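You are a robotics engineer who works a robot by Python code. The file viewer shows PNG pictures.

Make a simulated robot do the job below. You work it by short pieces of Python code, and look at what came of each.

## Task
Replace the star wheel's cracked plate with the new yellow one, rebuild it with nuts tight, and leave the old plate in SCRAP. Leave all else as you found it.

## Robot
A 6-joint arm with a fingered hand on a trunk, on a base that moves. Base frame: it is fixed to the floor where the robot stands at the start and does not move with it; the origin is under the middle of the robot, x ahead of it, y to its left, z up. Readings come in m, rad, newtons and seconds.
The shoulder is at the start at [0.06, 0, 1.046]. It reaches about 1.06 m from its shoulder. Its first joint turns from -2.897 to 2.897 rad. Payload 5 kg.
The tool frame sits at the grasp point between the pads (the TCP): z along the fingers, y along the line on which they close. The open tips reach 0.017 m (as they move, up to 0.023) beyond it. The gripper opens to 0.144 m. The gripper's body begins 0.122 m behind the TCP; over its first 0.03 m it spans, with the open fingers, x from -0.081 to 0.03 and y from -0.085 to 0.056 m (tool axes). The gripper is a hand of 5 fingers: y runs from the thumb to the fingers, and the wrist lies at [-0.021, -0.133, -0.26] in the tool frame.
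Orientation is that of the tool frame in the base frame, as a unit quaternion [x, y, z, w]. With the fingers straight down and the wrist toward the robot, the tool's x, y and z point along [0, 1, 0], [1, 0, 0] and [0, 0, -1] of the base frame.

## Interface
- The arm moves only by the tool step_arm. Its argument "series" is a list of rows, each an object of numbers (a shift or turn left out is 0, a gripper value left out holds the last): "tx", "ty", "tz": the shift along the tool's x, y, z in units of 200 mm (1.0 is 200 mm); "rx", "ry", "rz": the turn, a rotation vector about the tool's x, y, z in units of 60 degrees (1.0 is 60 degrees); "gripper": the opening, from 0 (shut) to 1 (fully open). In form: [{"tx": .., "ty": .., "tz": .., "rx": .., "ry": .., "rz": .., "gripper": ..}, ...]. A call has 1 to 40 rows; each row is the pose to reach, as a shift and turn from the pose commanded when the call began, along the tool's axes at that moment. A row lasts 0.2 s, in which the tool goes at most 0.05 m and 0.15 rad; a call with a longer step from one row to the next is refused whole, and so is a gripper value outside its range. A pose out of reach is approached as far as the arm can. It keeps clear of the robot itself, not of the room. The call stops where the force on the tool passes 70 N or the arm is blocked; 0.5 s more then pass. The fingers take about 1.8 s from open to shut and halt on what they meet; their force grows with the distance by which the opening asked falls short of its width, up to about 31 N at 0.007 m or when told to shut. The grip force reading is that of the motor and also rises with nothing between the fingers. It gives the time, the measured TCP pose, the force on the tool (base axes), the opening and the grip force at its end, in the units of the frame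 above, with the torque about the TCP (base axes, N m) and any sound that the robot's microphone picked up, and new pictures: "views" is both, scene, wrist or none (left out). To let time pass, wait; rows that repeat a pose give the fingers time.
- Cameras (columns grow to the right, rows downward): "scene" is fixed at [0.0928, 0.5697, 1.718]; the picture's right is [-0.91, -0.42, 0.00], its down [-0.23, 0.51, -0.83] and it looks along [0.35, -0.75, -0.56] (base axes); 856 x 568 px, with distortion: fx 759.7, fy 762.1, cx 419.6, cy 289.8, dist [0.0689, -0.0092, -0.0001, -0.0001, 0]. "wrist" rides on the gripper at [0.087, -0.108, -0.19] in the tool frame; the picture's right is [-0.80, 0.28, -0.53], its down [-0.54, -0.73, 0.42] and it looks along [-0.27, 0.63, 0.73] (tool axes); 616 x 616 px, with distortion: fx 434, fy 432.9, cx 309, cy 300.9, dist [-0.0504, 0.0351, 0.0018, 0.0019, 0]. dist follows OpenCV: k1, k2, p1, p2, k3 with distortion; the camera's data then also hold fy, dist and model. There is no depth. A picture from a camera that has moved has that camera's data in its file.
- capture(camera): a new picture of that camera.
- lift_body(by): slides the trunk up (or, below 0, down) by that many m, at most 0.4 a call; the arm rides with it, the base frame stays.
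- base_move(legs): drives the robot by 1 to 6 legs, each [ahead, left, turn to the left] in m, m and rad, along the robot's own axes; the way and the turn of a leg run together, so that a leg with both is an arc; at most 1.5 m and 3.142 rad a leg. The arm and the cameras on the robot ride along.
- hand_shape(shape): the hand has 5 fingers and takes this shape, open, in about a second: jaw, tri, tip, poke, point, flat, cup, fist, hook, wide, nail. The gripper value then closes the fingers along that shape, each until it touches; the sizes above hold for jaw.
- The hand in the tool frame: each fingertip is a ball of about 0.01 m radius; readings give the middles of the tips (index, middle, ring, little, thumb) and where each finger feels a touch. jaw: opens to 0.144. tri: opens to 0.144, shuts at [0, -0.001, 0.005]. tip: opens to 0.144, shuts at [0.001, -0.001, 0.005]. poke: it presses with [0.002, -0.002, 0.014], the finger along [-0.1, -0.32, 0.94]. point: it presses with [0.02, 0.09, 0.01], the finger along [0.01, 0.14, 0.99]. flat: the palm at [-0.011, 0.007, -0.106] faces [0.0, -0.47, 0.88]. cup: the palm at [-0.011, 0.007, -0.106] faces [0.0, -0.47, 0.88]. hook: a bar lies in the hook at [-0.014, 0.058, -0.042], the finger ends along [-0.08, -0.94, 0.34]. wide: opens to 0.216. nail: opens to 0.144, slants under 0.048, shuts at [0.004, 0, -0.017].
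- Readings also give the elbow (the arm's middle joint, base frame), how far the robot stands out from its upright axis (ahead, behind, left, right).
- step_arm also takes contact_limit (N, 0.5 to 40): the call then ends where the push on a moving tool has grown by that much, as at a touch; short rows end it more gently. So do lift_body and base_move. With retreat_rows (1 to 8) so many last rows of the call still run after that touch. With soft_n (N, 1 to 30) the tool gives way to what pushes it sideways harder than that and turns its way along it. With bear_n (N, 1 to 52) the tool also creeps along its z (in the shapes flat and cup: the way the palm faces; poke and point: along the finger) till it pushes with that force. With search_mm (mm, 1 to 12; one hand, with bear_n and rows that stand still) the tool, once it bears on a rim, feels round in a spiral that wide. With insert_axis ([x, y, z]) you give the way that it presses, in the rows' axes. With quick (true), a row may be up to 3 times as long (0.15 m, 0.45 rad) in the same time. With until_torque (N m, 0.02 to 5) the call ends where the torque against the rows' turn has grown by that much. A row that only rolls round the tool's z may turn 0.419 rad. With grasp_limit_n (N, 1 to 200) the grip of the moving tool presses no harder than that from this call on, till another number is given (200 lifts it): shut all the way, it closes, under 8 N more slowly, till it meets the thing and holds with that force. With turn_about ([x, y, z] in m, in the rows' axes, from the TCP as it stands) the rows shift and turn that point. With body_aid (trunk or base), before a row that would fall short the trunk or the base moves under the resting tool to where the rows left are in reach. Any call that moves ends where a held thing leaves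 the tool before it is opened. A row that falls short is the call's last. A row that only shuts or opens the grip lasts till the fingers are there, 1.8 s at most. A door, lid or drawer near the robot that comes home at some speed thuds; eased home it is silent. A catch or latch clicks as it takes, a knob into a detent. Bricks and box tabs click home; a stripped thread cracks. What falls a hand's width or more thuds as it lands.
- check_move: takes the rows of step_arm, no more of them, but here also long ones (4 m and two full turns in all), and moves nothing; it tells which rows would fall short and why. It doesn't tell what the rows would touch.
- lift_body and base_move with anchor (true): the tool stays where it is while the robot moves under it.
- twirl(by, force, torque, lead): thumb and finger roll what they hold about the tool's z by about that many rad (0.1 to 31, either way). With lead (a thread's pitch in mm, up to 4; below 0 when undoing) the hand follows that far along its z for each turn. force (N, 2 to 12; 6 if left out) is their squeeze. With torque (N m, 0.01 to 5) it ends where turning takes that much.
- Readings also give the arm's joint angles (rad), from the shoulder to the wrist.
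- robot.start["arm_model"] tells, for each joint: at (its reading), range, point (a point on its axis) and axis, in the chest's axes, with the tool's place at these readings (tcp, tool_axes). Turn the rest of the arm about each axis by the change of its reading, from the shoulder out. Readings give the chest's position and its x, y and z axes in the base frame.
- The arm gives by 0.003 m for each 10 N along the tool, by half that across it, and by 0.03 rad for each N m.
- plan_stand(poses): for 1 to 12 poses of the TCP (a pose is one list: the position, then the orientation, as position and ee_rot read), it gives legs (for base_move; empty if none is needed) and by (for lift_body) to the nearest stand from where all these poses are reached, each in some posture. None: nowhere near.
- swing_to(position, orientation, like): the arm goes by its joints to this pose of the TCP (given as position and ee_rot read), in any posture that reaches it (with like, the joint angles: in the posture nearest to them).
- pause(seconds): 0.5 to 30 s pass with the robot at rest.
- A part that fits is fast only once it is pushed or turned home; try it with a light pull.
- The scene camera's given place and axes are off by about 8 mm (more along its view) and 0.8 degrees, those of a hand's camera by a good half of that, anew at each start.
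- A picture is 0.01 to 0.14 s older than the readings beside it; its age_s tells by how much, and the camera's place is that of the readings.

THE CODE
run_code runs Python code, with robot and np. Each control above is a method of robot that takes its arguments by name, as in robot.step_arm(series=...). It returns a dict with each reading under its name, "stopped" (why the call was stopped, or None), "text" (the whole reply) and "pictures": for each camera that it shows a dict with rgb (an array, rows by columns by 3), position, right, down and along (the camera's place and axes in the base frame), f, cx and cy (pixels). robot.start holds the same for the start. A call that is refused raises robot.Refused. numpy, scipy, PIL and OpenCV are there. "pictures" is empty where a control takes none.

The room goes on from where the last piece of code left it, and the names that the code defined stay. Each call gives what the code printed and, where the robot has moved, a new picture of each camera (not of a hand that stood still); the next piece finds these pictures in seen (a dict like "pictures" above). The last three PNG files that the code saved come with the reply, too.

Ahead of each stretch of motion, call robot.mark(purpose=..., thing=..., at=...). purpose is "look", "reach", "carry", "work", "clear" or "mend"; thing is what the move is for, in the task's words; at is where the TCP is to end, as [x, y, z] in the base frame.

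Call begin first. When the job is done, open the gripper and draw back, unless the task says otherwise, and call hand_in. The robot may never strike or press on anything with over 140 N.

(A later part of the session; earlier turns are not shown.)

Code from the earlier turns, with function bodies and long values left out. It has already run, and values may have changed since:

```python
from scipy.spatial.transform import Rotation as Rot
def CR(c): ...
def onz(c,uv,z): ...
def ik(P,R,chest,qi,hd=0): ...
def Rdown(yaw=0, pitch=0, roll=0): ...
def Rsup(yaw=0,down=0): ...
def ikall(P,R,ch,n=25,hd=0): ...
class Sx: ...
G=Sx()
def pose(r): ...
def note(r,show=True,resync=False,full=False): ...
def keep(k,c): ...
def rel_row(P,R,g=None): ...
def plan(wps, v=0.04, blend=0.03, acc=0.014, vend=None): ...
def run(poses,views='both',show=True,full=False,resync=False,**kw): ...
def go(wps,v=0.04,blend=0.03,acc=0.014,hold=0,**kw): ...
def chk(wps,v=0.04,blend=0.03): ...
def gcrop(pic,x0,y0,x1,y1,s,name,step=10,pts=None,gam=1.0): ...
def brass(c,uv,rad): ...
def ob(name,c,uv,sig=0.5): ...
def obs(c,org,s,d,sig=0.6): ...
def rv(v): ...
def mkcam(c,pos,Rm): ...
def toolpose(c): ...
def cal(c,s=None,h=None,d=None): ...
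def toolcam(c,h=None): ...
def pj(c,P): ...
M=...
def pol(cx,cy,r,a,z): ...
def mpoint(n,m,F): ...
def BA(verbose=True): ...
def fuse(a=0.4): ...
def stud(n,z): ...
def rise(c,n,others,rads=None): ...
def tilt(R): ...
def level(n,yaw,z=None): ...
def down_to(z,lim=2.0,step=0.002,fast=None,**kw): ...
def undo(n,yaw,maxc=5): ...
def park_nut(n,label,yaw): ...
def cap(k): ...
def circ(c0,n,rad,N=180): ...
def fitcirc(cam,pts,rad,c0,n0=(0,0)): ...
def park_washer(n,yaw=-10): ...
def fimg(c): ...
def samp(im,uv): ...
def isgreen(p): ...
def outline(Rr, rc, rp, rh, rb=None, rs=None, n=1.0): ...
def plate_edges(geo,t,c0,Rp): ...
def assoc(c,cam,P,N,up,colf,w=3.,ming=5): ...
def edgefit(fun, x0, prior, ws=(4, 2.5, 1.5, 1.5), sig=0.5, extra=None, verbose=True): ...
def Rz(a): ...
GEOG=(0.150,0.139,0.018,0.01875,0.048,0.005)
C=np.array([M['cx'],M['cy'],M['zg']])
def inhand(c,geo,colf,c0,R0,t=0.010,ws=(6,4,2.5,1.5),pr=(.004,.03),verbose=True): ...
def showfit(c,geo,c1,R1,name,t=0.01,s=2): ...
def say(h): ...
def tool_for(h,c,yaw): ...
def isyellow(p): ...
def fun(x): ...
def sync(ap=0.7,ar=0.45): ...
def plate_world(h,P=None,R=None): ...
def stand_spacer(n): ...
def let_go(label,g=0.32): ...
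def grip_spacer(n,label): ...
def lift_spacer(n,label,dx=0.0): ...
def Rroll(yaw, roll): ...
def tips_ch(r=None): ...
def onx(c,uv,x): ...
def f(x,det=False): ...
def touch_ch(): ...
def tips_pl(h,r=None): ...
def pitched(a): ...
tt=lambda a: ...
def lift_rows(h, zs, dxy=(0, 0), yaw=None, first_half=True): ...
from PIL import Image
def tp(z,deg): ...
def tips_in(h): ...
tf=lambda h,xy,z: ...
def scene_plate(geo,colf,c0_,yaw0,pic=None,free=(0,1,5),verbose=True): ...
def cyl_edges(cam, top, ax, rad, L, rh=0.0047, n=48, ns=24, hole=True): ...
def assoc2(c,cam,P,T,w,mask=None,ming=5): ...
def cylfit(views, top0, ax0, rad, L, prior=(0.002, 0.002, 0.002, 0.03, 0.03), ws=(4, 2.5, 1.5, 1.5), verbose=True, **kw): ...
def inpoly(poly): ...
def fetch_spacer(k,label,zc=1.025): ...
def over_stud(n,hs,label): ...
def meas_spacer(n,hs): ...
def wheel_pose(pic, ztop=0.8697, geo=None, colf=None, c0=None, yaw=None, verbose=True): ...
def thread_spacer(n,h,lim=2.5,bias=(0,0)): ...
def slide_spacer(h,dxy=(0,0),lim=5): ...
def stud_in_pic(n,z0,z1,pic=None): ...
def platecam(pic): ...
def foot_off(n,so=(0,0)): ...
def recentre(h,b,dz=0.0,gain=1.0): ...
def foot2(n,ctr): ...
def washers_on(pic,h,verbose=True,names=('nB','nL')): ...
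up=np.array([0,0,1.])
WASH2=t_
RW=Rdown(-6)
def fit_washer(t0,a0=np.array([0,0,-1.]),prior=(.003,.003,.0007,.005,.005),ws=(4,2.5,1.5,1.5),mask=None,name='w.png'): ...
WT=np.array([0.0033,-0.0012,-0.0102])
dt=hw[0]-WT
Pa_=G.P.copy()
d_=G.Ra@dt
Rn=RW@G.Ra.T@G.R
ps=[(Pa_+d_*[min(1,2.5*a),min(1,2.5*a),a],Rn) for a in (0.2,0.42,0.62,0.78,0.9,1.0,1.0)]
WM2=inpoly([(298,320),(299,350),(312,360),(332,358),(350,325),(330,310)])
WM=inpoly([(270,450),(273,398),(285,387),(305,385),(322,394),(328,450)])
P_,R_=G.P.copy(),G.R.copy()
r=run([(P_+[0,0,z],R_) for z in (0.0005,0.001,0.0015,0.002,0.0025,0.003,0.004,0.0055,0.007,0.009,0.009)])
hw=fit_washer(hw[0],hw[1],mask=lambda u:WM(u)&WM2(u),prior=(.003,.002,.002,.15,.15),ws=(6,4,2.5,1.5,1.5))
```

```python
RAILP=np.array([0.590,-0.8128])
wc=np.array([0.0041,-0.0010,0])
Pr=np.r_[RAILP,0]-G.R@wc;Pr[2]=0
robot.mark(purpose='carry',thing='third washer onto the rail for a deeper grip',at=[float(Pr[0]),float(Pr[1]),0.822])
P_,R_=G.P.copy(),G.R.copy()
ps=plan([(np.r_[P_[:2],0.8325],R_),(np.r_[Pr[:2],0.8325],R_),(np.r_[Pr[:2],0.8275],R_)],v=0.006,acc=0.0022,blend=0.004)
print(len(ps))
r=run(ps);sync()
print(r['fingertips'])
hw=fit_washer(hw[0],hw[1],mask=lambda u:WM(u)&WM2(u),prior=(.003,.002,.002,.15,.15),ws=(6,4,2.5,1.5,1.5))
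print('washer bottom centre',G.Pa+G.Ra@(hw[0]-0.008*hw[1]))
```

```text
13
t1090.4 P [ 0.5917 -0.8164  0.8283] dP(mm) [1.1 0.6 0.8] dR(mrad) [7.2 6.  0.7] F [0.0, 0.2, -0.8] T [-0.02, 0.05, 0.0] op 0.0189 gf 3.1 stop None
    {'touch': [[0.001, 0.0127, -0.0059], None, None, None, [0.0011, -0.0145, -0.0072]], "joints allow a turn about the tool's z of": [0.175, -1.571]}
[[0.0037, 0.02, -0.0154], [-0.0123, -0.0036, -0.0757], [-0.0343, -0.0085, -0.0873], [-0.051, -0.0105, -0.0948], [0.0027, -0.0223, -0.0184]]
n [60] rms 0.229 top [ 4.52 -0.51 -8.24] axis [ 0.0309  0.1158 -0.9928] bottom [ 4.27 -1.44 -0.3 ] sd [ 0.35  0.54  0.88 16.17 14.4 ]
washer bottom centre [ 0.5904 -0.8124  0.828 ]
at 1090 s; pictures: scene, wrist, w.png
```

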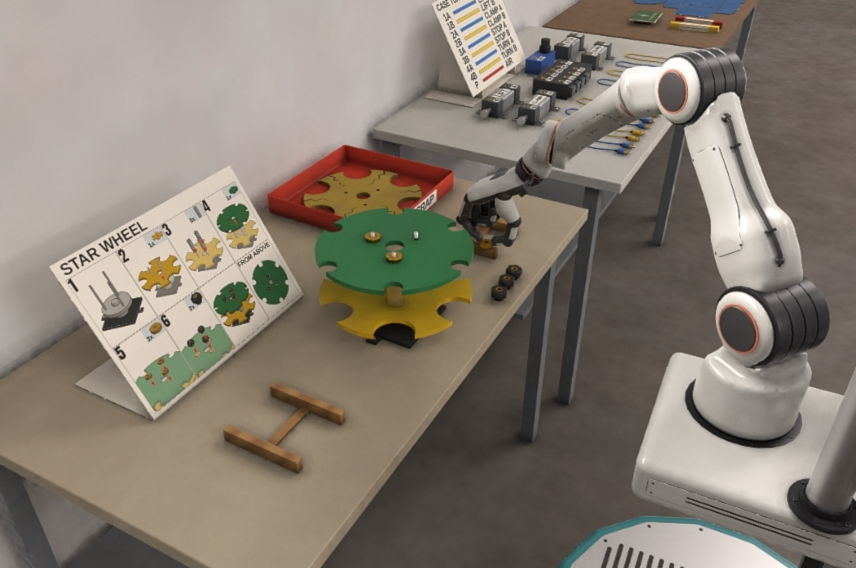

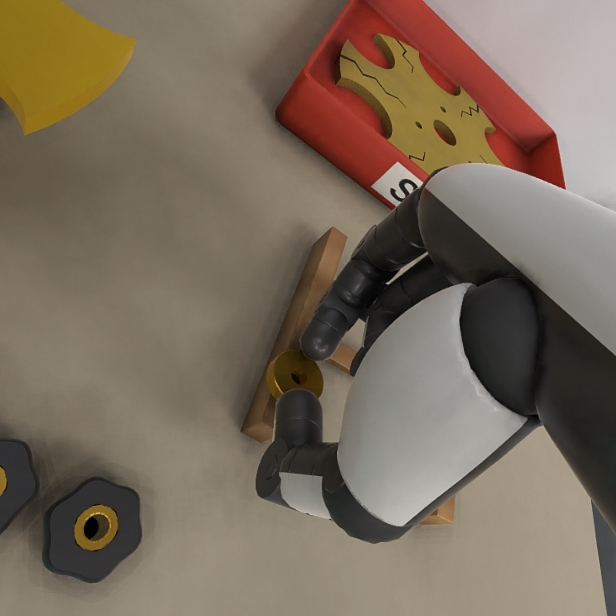

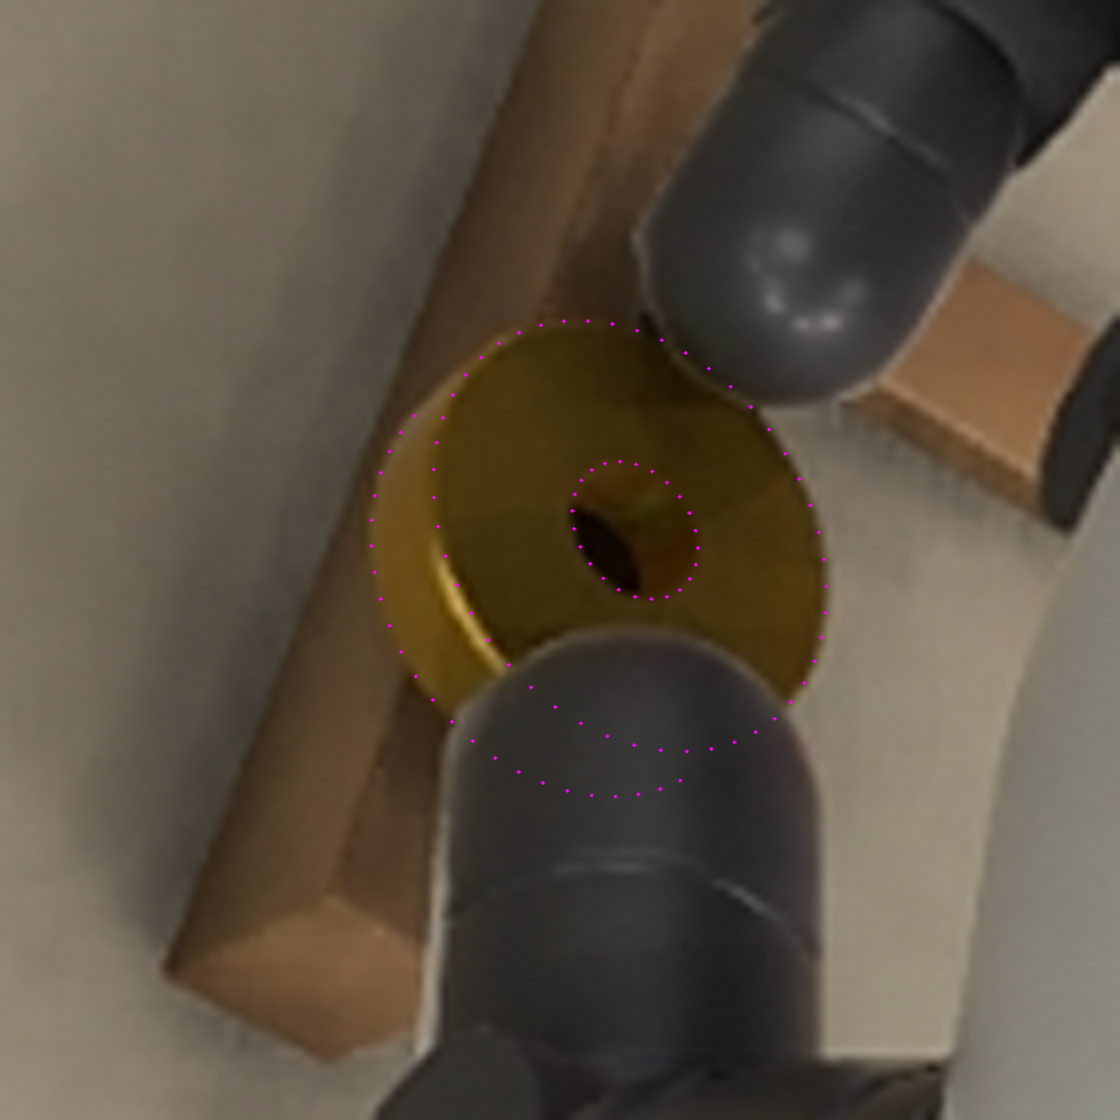

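```python
cm=cal(G.wrist)
a_,b_,c_=onz(cm,(333,227),0.8242),onz(cm,(347,237),0.8242),onz(cm,(220+328/8-.5,310+897/8-.5),0.8242)
print(a_,b_,c_)
e=(a_-c_)[:2];e/=np.linalg.norm(e);nrm=np.array([e[1],-e[0]]);wdt=(b_-a_)[:2]@nrm
wb=G.Pa+G.Ra@(hw[0]-0.008*hw[1]);off=(wb-c_)[:2]@nrm-wdt/2;print('width',wdt,'washer off centre',off,'dir',np.degrees(np.arctan2(e[1],e[0])))
if abs(off)<0.003:
    P_,R_=G.P-np.r_[nrm*off,0],G.R.copy()
    r=run([(P_+[0,0,-z],R_) for z in (0.0012,0.0026,0.004,0.0052)],contact_limit=2.5,views=None)
    r=run([(G.P,G.R,0.28)]);sync()
    hw=fit_washer(G.Ra.T@(np.r_[RAILP,0.8322]-G.Pa),G.Ra.T@up,prior=(.003,.003,.0007,.02,.02),mask=WM)
    WR=G.Pa+G.Ra@hw[0];print(WR,(WR-c_)[:2]@nrm-wdt/2)
```

```text
[ 0.7142 -0.8151  0.8242] [ 0.7135 -0.8276  0.8242] [ 0.5658 -0.8039  0.8242]
width 0.012541869550474805 washer off centre 0.0003901788427346448 dir -4.315507169232171
t1091.8 P [ 0.5897 -0.8167  0.8239] dP(mm) [0. 0. 0.] dR(mrad) [0. 0. 0.] F [-0.7, -0.5, 0.1] T [0.05, 0.02, 0.01] op 0.019 gf 4.1 stop stopped in row 4: the force on the tool changed by as much as was asked; the commanded pose now lies on the row's line, as far along as the tool got
    {'touch': [[0.0045, 0.0132, -0.0071], None, None, None, [0.0008, -0.0148, -0.0077]], "joints allow a turn about the tool's z of": [0.175, -1.571], 'stopped in row 4': "the force on the tool changed by as much as was asked; the commanded pose now lies on the row's line, as far along as the tool got"}
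t1093.5 P [ 0.5906 -0.8161  0.8243] dP(mm) [0.9 0.6 0.4] dR(mrad) [-1.3  1.5  0. ] F [-0.1, 0.3, 0.2] T [-0.01, -0.01, -0.03] op 0.0398 gf 0.1 stop None
    {'mean force': [0.03, -0.08, 0.05], "joints allow a turn about the tool's z of": [0.175, -1.571]}
n [68] rms 0.243 top [ 4.5  -1.42 -8.15] axis [-0.0213  0.0041 -0.9998] bottom [ 4.67 -1.45 -0.15] sd [ 0.23  0.36  0.57 11.37 10.76]
[ 0.5893 -0.8115  0.8322] -0.0004506684996223786
at 1093 s; pictures: scene, wrist, w.png
```

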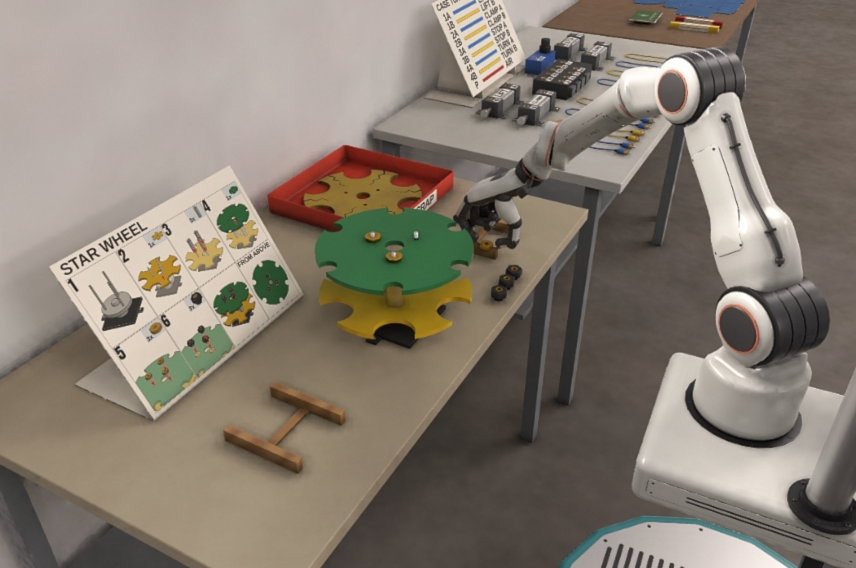

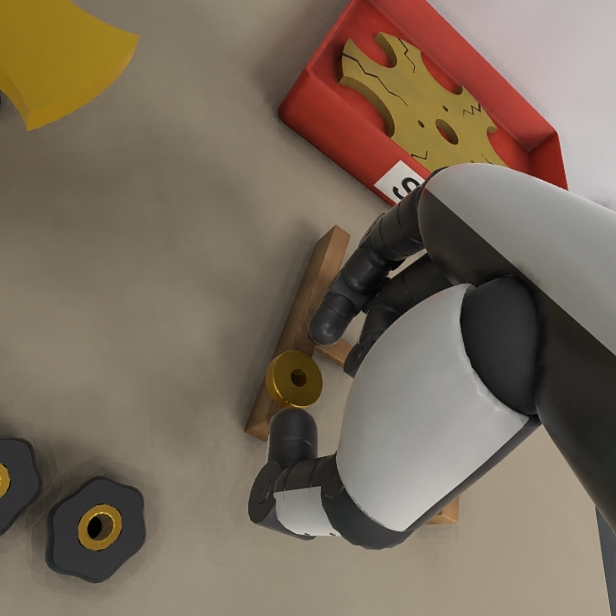

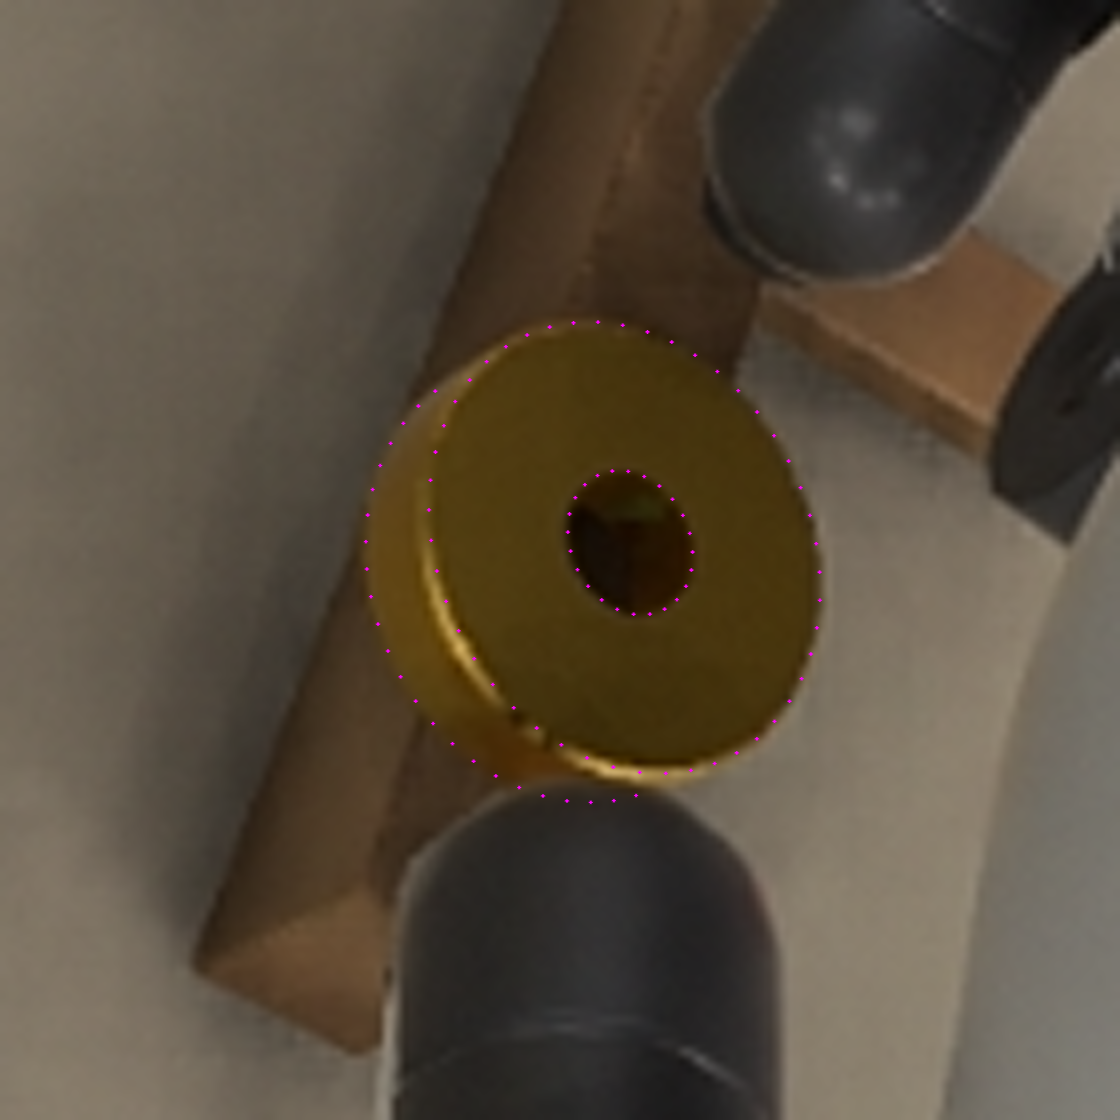

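```python
RT=Rdown(-94);WT2=np.array([0.0,0.0004,0.0012])
PT=WR-RT@WT2
robot.mark(purpose='reach',thing='third washer',at=[float(v) for v in PT])
P0=G.P.copy()
wps=[(P0+[0,0,0.02],G.R),(np.r_[PT[:2],0.872],RT)]
chk(wps)
r=go(wps,v=0.045,blend=0.01,views=None)
r=robot.hand_shape(shape='tri');note(r);G.g=1.0
P_=G.P.copy()
r=run([(P_,RT,0.3),(P_+[0,0,-0.008],RT),(P_+[0,0,-0.014],RT),(P_+[0,0,-0.014],RT)]);sync();print(r['fingertips'])
hw=fit_washer(G.Ra.T@(WR-G.Pa),G.Ra.T@up)
print('by pose',np.round(G.Ra.T@(WR-G.Pa)*1e3,2))
```

```text
every row is in reach
fingertips at the last pose, as now bent (base frame): [[0.59, -0.841, 0.888], [0.578, -0.804, 0.939], [0.554, -0.798, 0.951], [0.538, -0.796, 0.961], [0.594, -0.779, 0.889]]
t1097.2 P [ 0.5895 -0.8109  0.8723] dP(mm) [0.2 0.2 0.3] dR(mrad) [-2.2 -5.9  1.8] F [-0.5, 0.5, 0.0] T [0.01, -0.03, 0.0] op 0.0398 gf 0.1 stop None
    {"joints allow a turn about the tool's z of": [1.222, -0.873]}
t1098.1 P [ 0.5894 -0.8111  0.8722] dP(mm) [ 0.1 -0.   0.2] dR(mrad) [-2.2 -5.9  3.8] F [0.0, -0.3, 0.7] T [0.0, -0.03, 0.0] op 0.1399 gf 0.0 stop None
t1100.9 P [ 0.5906 -0.8113  0.8587] dP(mm) [ 1.3 -0.2  0.7] dR(mrad) [-2.2 -5.9  3.8] F [0.3, 0.1, 0.6] T [0.01, 0.0, -0.01] op 0.0437 gf 0.0 stop None
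    {"joints allow a turn about the tool's z of": [1.222, -0.873]}
[[0.0122, 0.0322, 0.0049], [-0.0118, 0.0318, 0.0053], [-0.0357, -0.0104, -0.0785], [-0.0509, -0.0126, -0.0877], [0.0003, -0.0333, 0.0041]]
n [82] rms 0.241 top [-0.61  0.15 26.99] axis [ 0.0047  0.0045 -1.    ] bottom [-0.65  0.11 34.99] sd [0.2  0.26 0.5  4.59 4.68]
by pose [-1.57 -0.38 26.36]
at 1101 s; pictures: scene, wrist, w.png
```

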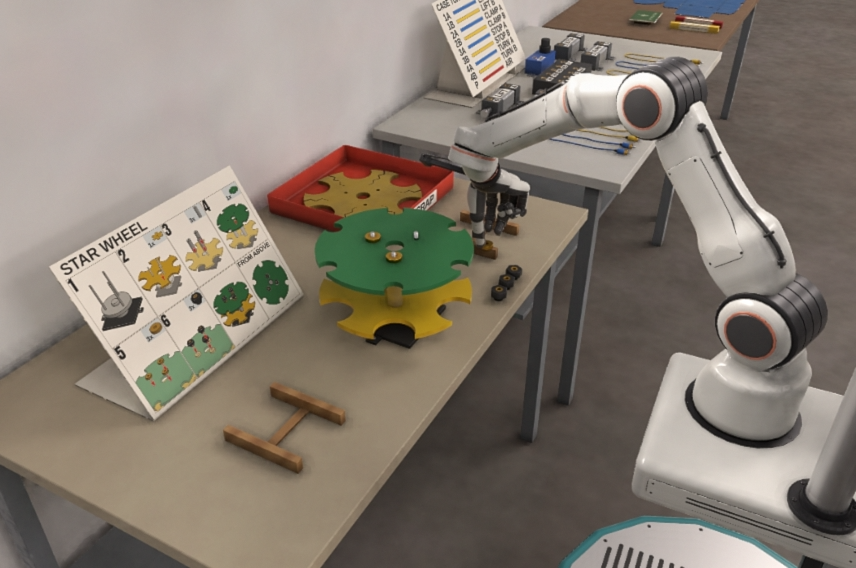

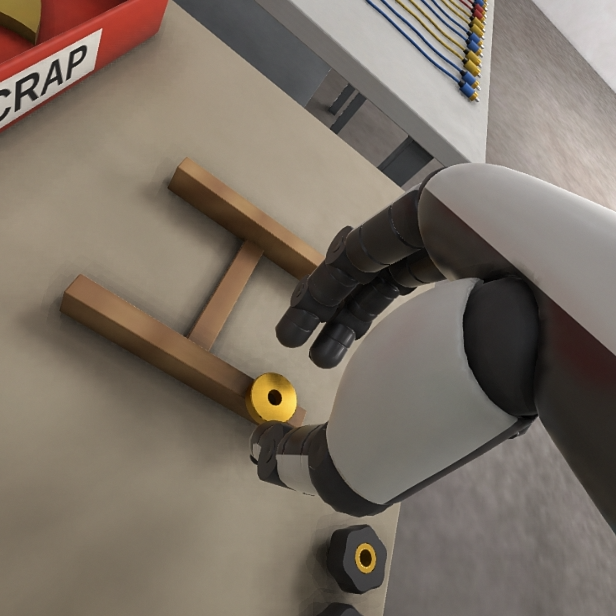

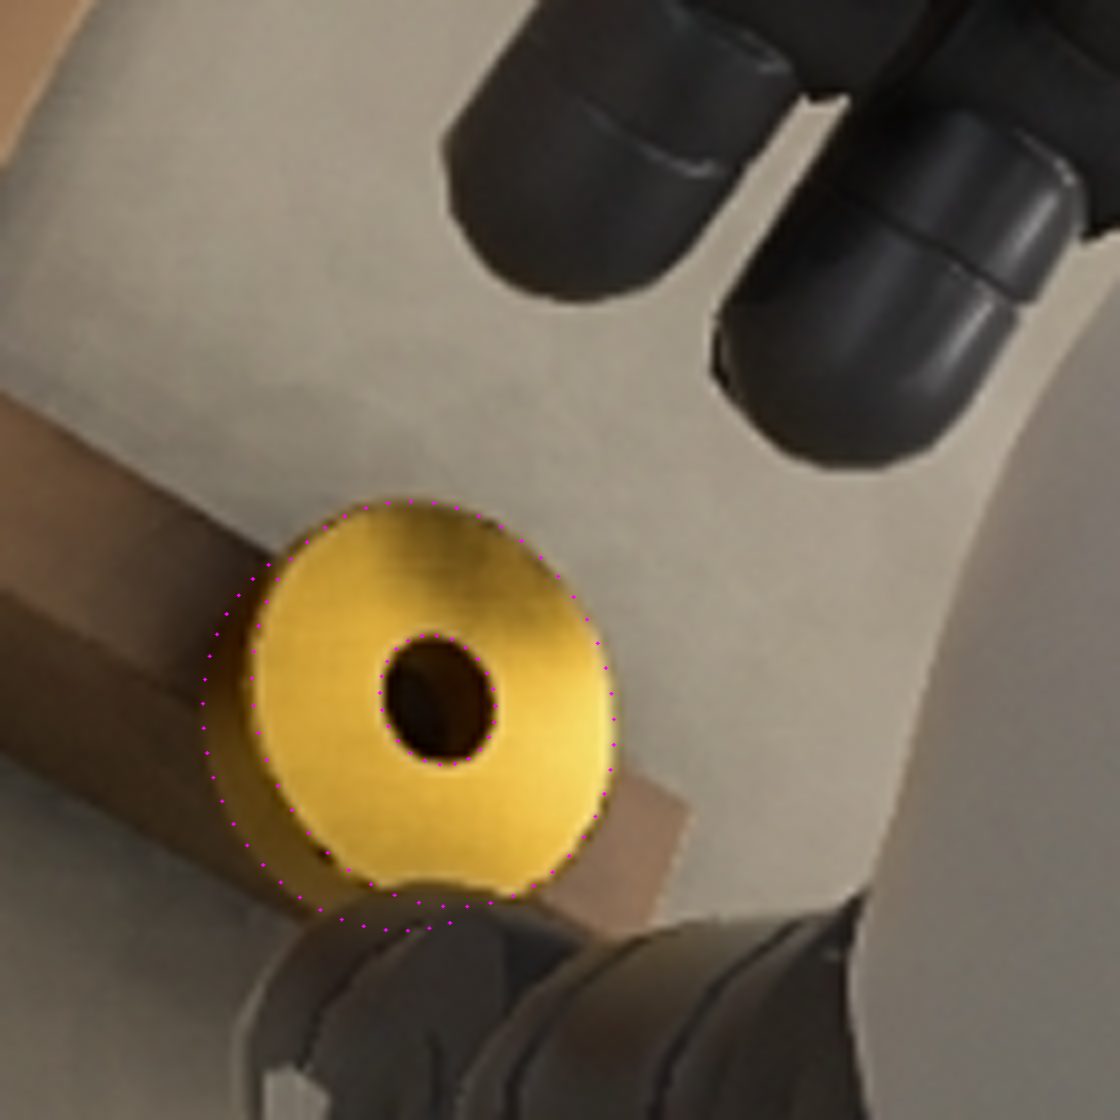

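```python
WT2=np.array([0.0,0.0009,0.0008])
dt=np.array([-0.0009,0.0,0.0267])-WT2;Pa_=G.P.copy();d_=G.Ra@dt;Rn=G.R.copy()
ps=[(Pa_+d_*[min(1,2.5*a),min(1,2.5*a),a],Rn) for a in (0.18,0.37,0.56,0.72,0.85,0.94,1.0,1.0)]
r=run(ps,contact_limit=2.5);sync()
hw=fit_washer(G.Ra.T@(WR-G.Pa),G.Ra.T@up);bp=G.Ra.T@(WR-G.Pa)
print('by pose',np.round(bp*1e3,2))
```

```text
t1102.8 P [ 0.5903 -0.8094  0.8332] dP(mm) [0.7 1.3 0.7] dR(mrad) [-0.9 -3.   2.2] F [0.7, -0.2, -0.2] T [0.01, 0.03, 0.01] op 0.0437 gf 0.0 stop None
    {"joints allow a turn about the tool's z of": [1.222, -0.873]}
n [92] rms 0.262 top [-0.46  1.61  1.61] axis [ 0.007  0.005 -1.   ] bottom [-0.51  1.57  9.61] sd [0.2  0.26 0.45 4.44 4.61]
by pose [-1.1   1.52  1.33]
at 1103 s; pictures: scene, wrist, w.png
```

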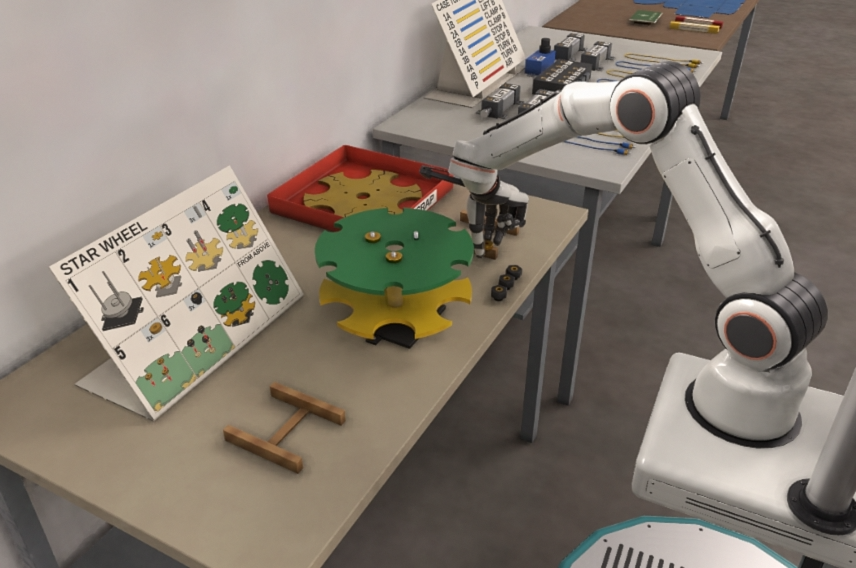

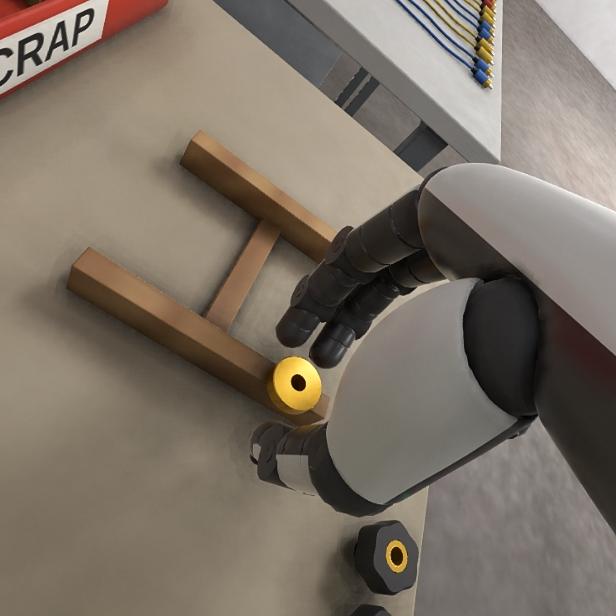

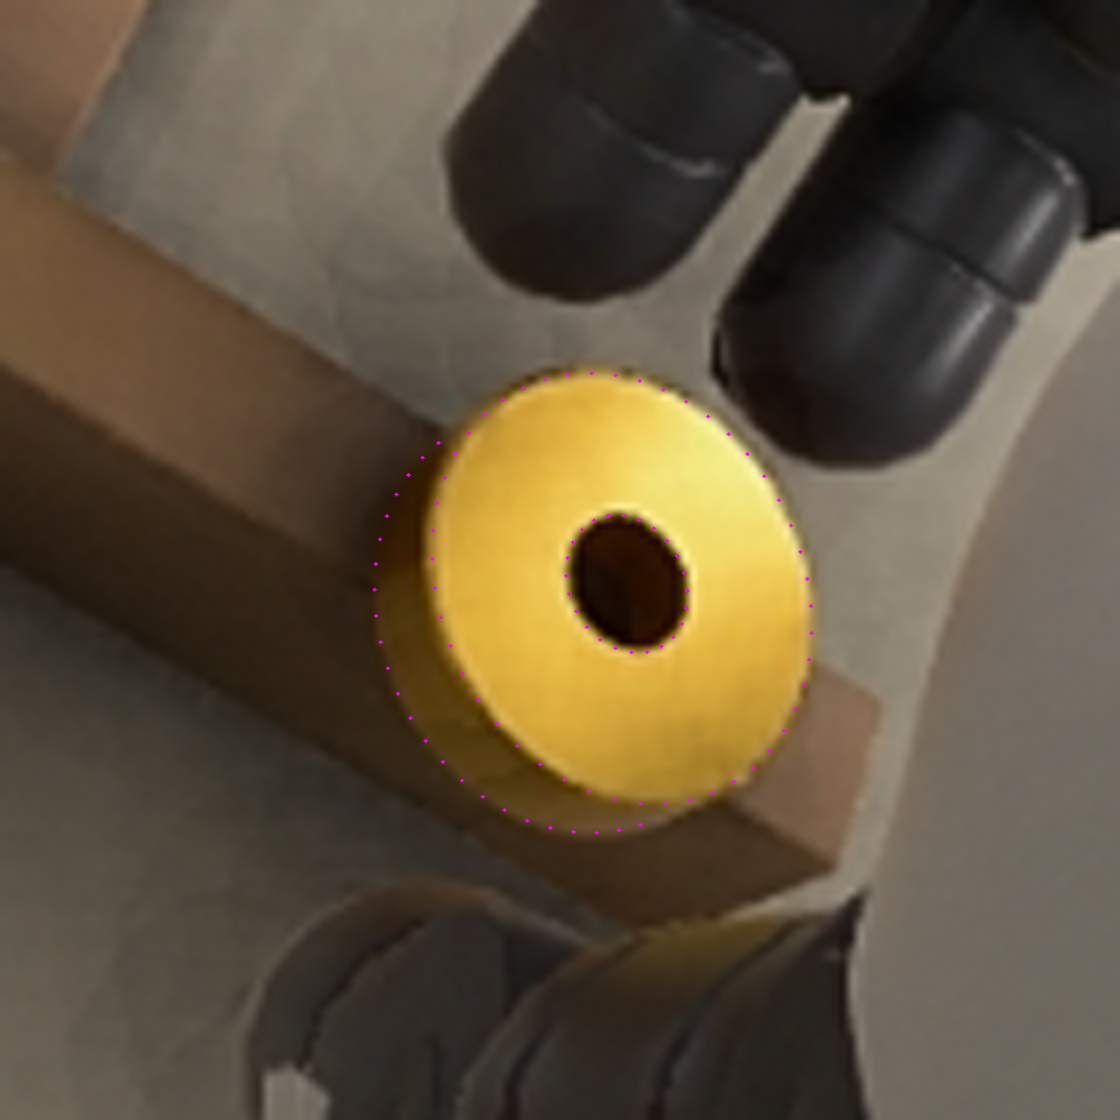

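```python
P_=G.P+G.R@np.array([-0.0004,0.0004,0.0008]);R_=G.R.copy()
r=run([(P_,R_),(P_,R_,0.0),(P_,R_),(P_,R_),(P_,R_)],grasp_limit_n=7);sync();print(r['fingertips'])
TH_W=inpoly([(254,440),(255,412),(266,399),(287,396),(330,400),(380,400),(380,490),(280,490)])
hw=fit_washer(hw[0]-[0,0,0.0008],hw[1],mask=TH_W,prior=(.003,.003,.0005,.03,.03),name='w0.png')
tc=r.get('touch') or [None]*5
if all(tc[i] is not None for i in(0,1,4)):
    robot.mark(purpose='carry',thing='third washer',at=[float(v) for v in stud('nR',0.989)])
    P_=G.P.copy()
    r=run([(P_+[0,0,z],G.R) for z in (0.001,0.003,0.006,0.009,0.012)]);sync()
    hw=fit_washer(hw[0],hw[1],mask=TH_W,prior=(.003,.002,.001,.1,.1))
```

```text
t1105.2 P [ 0.5879 -0.8105  0.8326] dP(mm) [-1.9  0.1  0.2] dR(mrad) [-0.6 -1.5  1. ] F [-0.1, 0.5, 1.0] T [0.02, -0.01, -0.02] op 0.0219 gf 6.7 stop None
    {'mean force': [0.2, 0.16, 0.08], 'touch': [[0.007, 0.0143, 0.0055], [-0.0064, 0.0135, 0.0051], None, None, [-0.0015, -0.0136, 0.0042]], "joints allow a turn about the tool's z of": [1.222, -0.873]}
[[0.0118, 0.0206, 0.0055], [-0.0121, 0.0207, 0.0052], [-0.0369, -0.0079, -0.0909], [-0.0521, -0.0091, -0.0992], [-0.0003, -0.0216, 0.0036]]
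n [68] rms 0.224 top [0.92 1.91 0.87] axis [ 0.0243  0.0185 -0.9995] bottom [0.73 1.76 8.87] sd [ 0.19  0.28  0.45 11.27 12.02]
t1106.6 P [ 0.5883 -0.81    0.8448] dP(mm) [-0.3  1.2  0.4] dR(mrad) [-0.2 -0.7  0.2] F [0.1, 0.0, -1.3] T [-0.01, 0.01, 0.0] op 0.0218 gf 7.3 stop None
    {'touch': [[0.0076, 0.0154, 0.0049], [-0.0059, 0.0136, 0.0047], None, None, [-0.0017, -0.0124, 0.004]], "joints allow a turn about the tool's z of": [1.222, -0.873]}
n [71] rms 0.22 top [1.23 2.01 0.61] axis [ 0.0161  0.0364 -0.9992] bottom [1.11 1.72 8.6 ] sd [ 0.27  0.4   0.67 12.34 12.38]
at 1107 s; pictures: scene, wrist, w0.png, w.png
```

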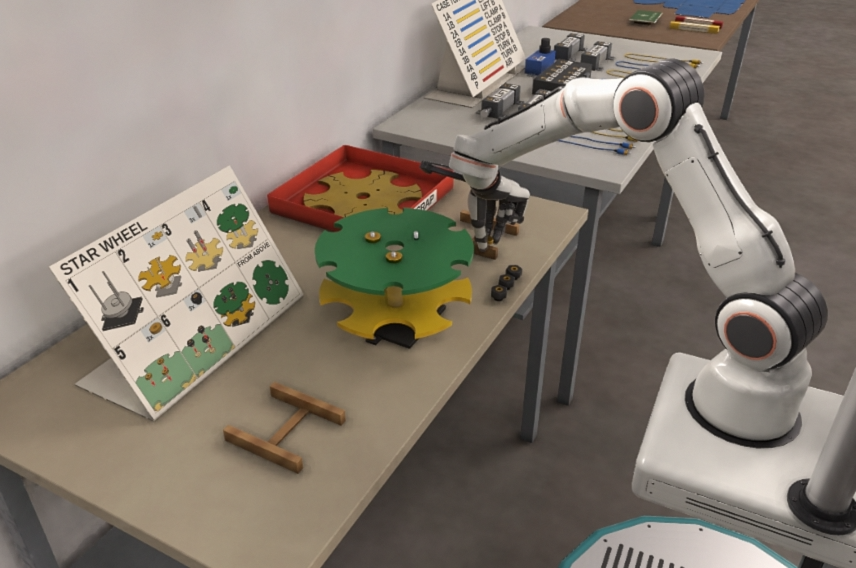

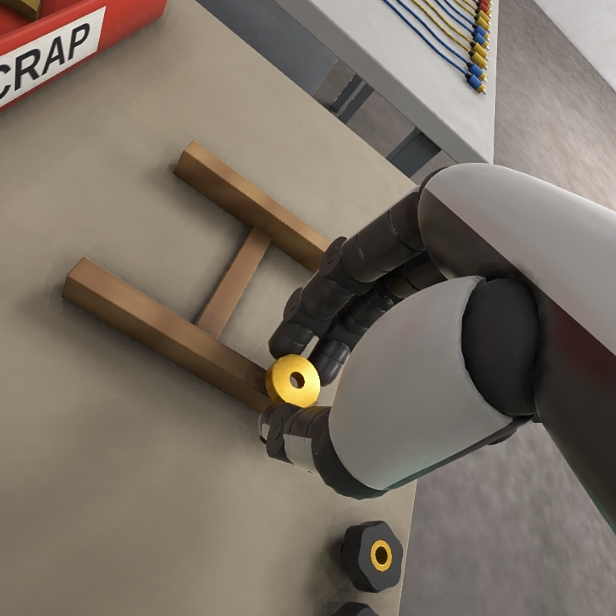

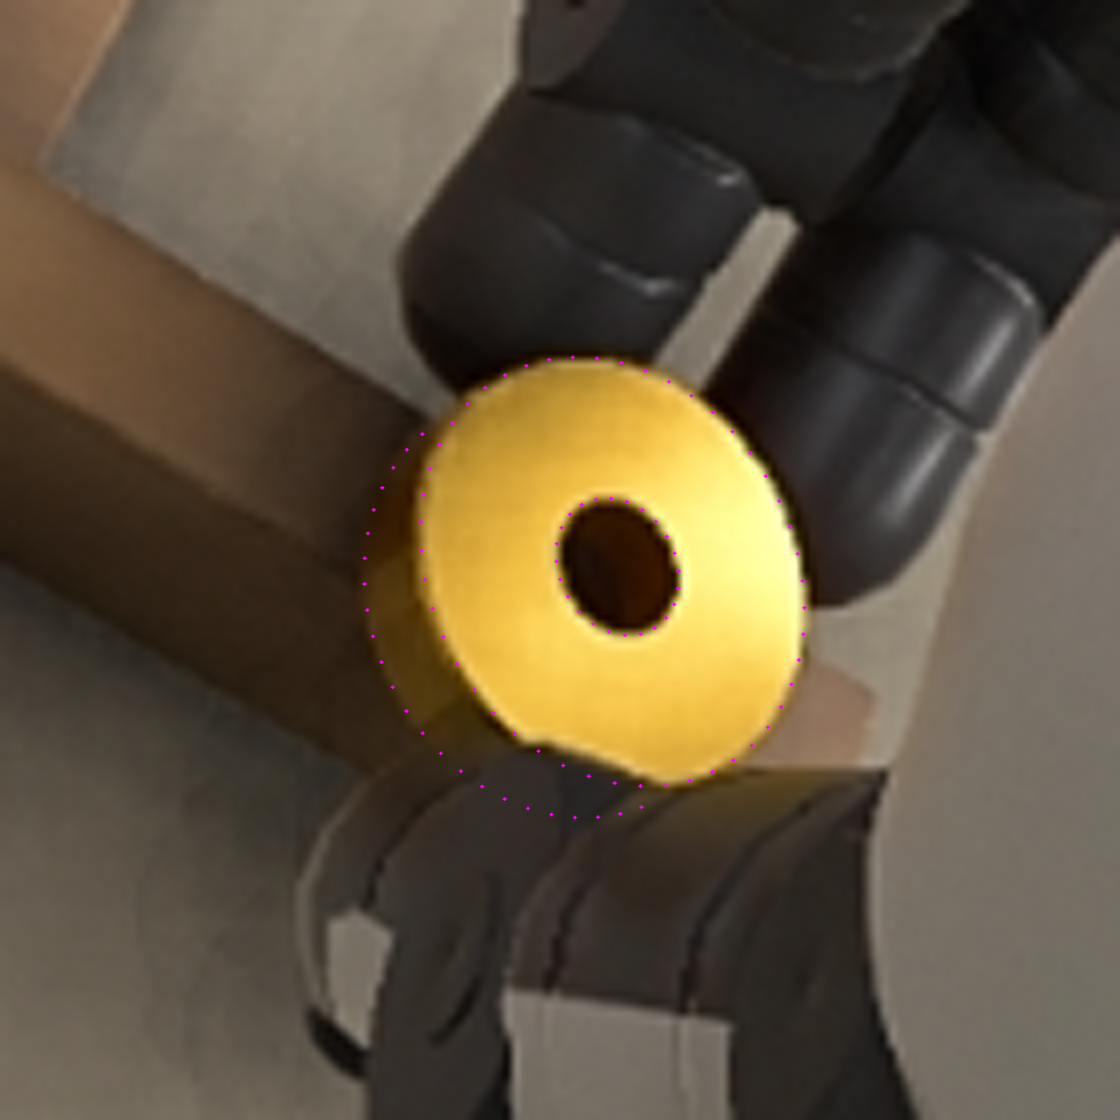

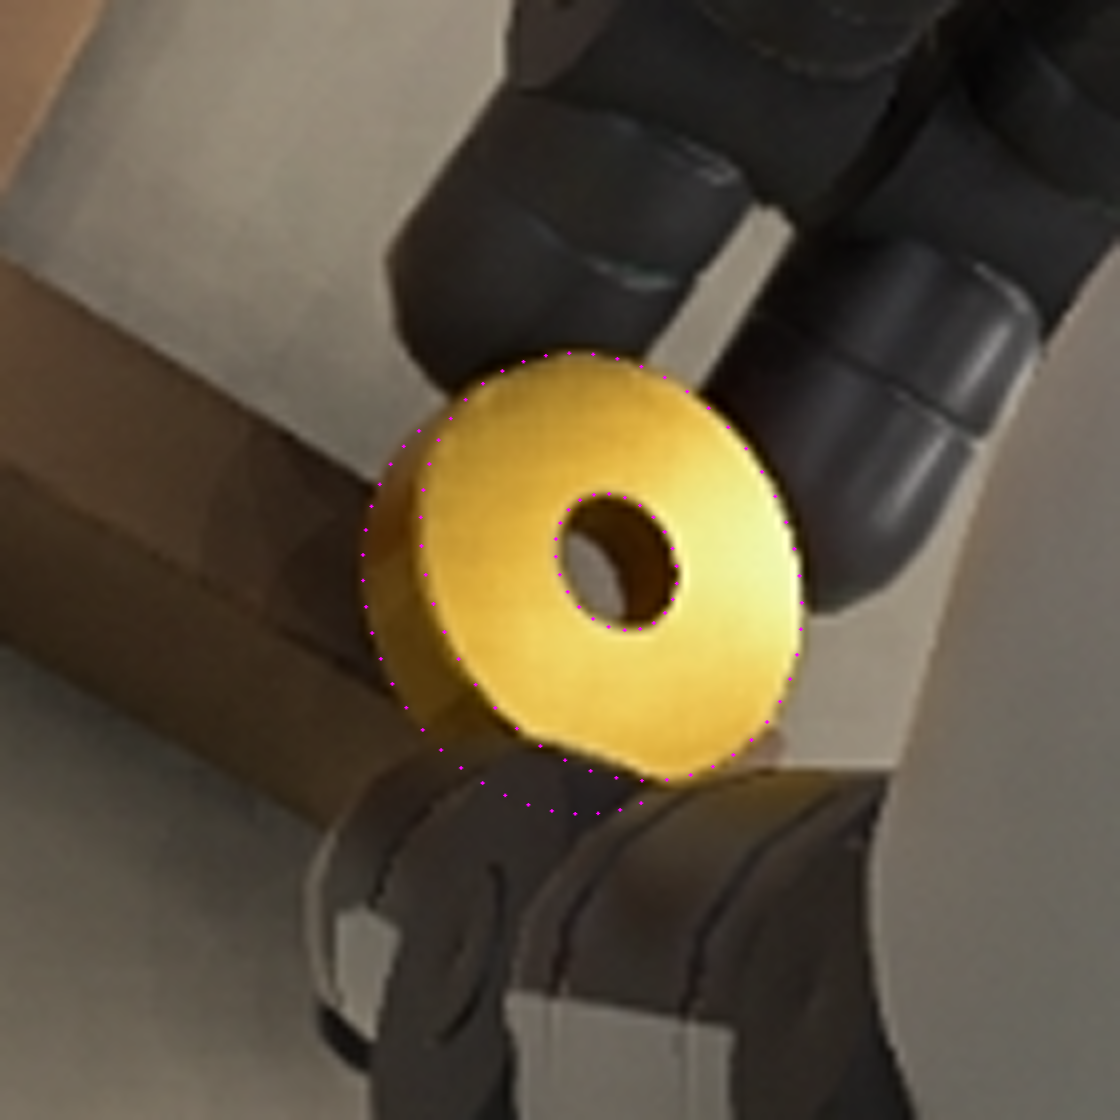

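```python
RT2=Rdown(-50);wb=np.array([0.0009,0.0018,0.0087])
PS=stud('nR',0.989)-RT2@wb
P0=G.P.copy()
wps=[(np.r_[P0[:2],0.93],G.R),(np.r_[P0[:2]+[0.01,0.05],1.015],Rdown(-80)),(PS+[0,0,0.012],RT2),(PS,RT2)]
r=go(wps,v=0.03,acc=0.007,blend=0.04,hold=1);sync()
hw=fit_washer(hw[0],hw[1],mask=TH_W,prior=(.003,.002,.0005,.05,.05))
def greencam(pic,c0=None):
    P,R=toolpose(pic);cw=np.r_[C[:2],0.9696];Rw=Rz(M['th'])
    h=inhand(pic,GEOG[:4],isgreen,R.T@(cw-P),R.T@Rw,ws=(4,2.5,1.5),pr=(.002,.004),verbose=False)
    print('green seen at',np.round((P+R@h[0]-cw)*1e3,2),'rot',np.round(Rot.from_matrix(R@h[1]@Rw.T).as_rotvec()*1e3,1))
    R2=Rw@h[1].T;P2=cw-R2@h[0];tc=toolcam(pic)
    return P2,R2,mkcam(pic,P2+R2@tc['position'],R2@np.c_[tc['right'],tc['down'],tc['along']])
P2,R2,cm=greencam(G.wrist)
b_=hw[0]-0.008*hw[1]
print('by pose',np.round((G.Pa+G.Ra@b_-stud('nR',0.985))*1e3,2),'by plate',np.round((P2+R2@b_-stud('nR',0.985))*1e3,2))
ims=[]
for n in('nL','nB','nR'):
    u=pj(cal(G.wrist),stud(n,0.985))[0].astype(int);print(n,u)
    if 25<u[0]<590 and 25<u[1]<590:
        gcrop(G.wrist,u[0]-22,u[1]-20,u[0]+18,u[1]+20,14,'t.png',pts=pj(cal(G.wrist),circ(stud(n,0.985),up,0.0028,16)));ims.append(np.array(Image.open('t.png')))
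Image.fromarray(np.hstack(ims)).save('t.png')
```

```text
t1111.2 P [ 0.6419 -0.5564  0.9958] dP(mm) [ 1.3  0.  -1.9] dR(mrad) [ 1.9  0.7 -8.5] F [0.7, 0.3, -1.0] T [-0.02, 0.01, 0.01] op 0.0227 gf 7.3 stop None
    {'touch': [[0.0079, 0.0149, 0.0047], [-0.0061, 0.0133, 0.0046], None, None, [0.0, -0.0126, 0.0034]], "joints allow a turn about the tool's z of": [1.571, -0.698]}
n [69] rms 0.29 top [1.1  1.5  0.69] axis [ 0.0347  0.004  -0.9994] bottom [0.82 1.47 8.69] sd [ 0.19  0.27  0.45 14.34 13.69]
green seen at [-0.84  0.01 -0.41] rot [-0.5  1.  -0.5]
by pose [ 1.28 -0.26  2.34] by plate [ 2.13 -0.29  2.71]
nL [135 442]
nB [175 281]
nR [287 388]
at 1111 s; pictures: scene, wrist, w.png, t.png
```

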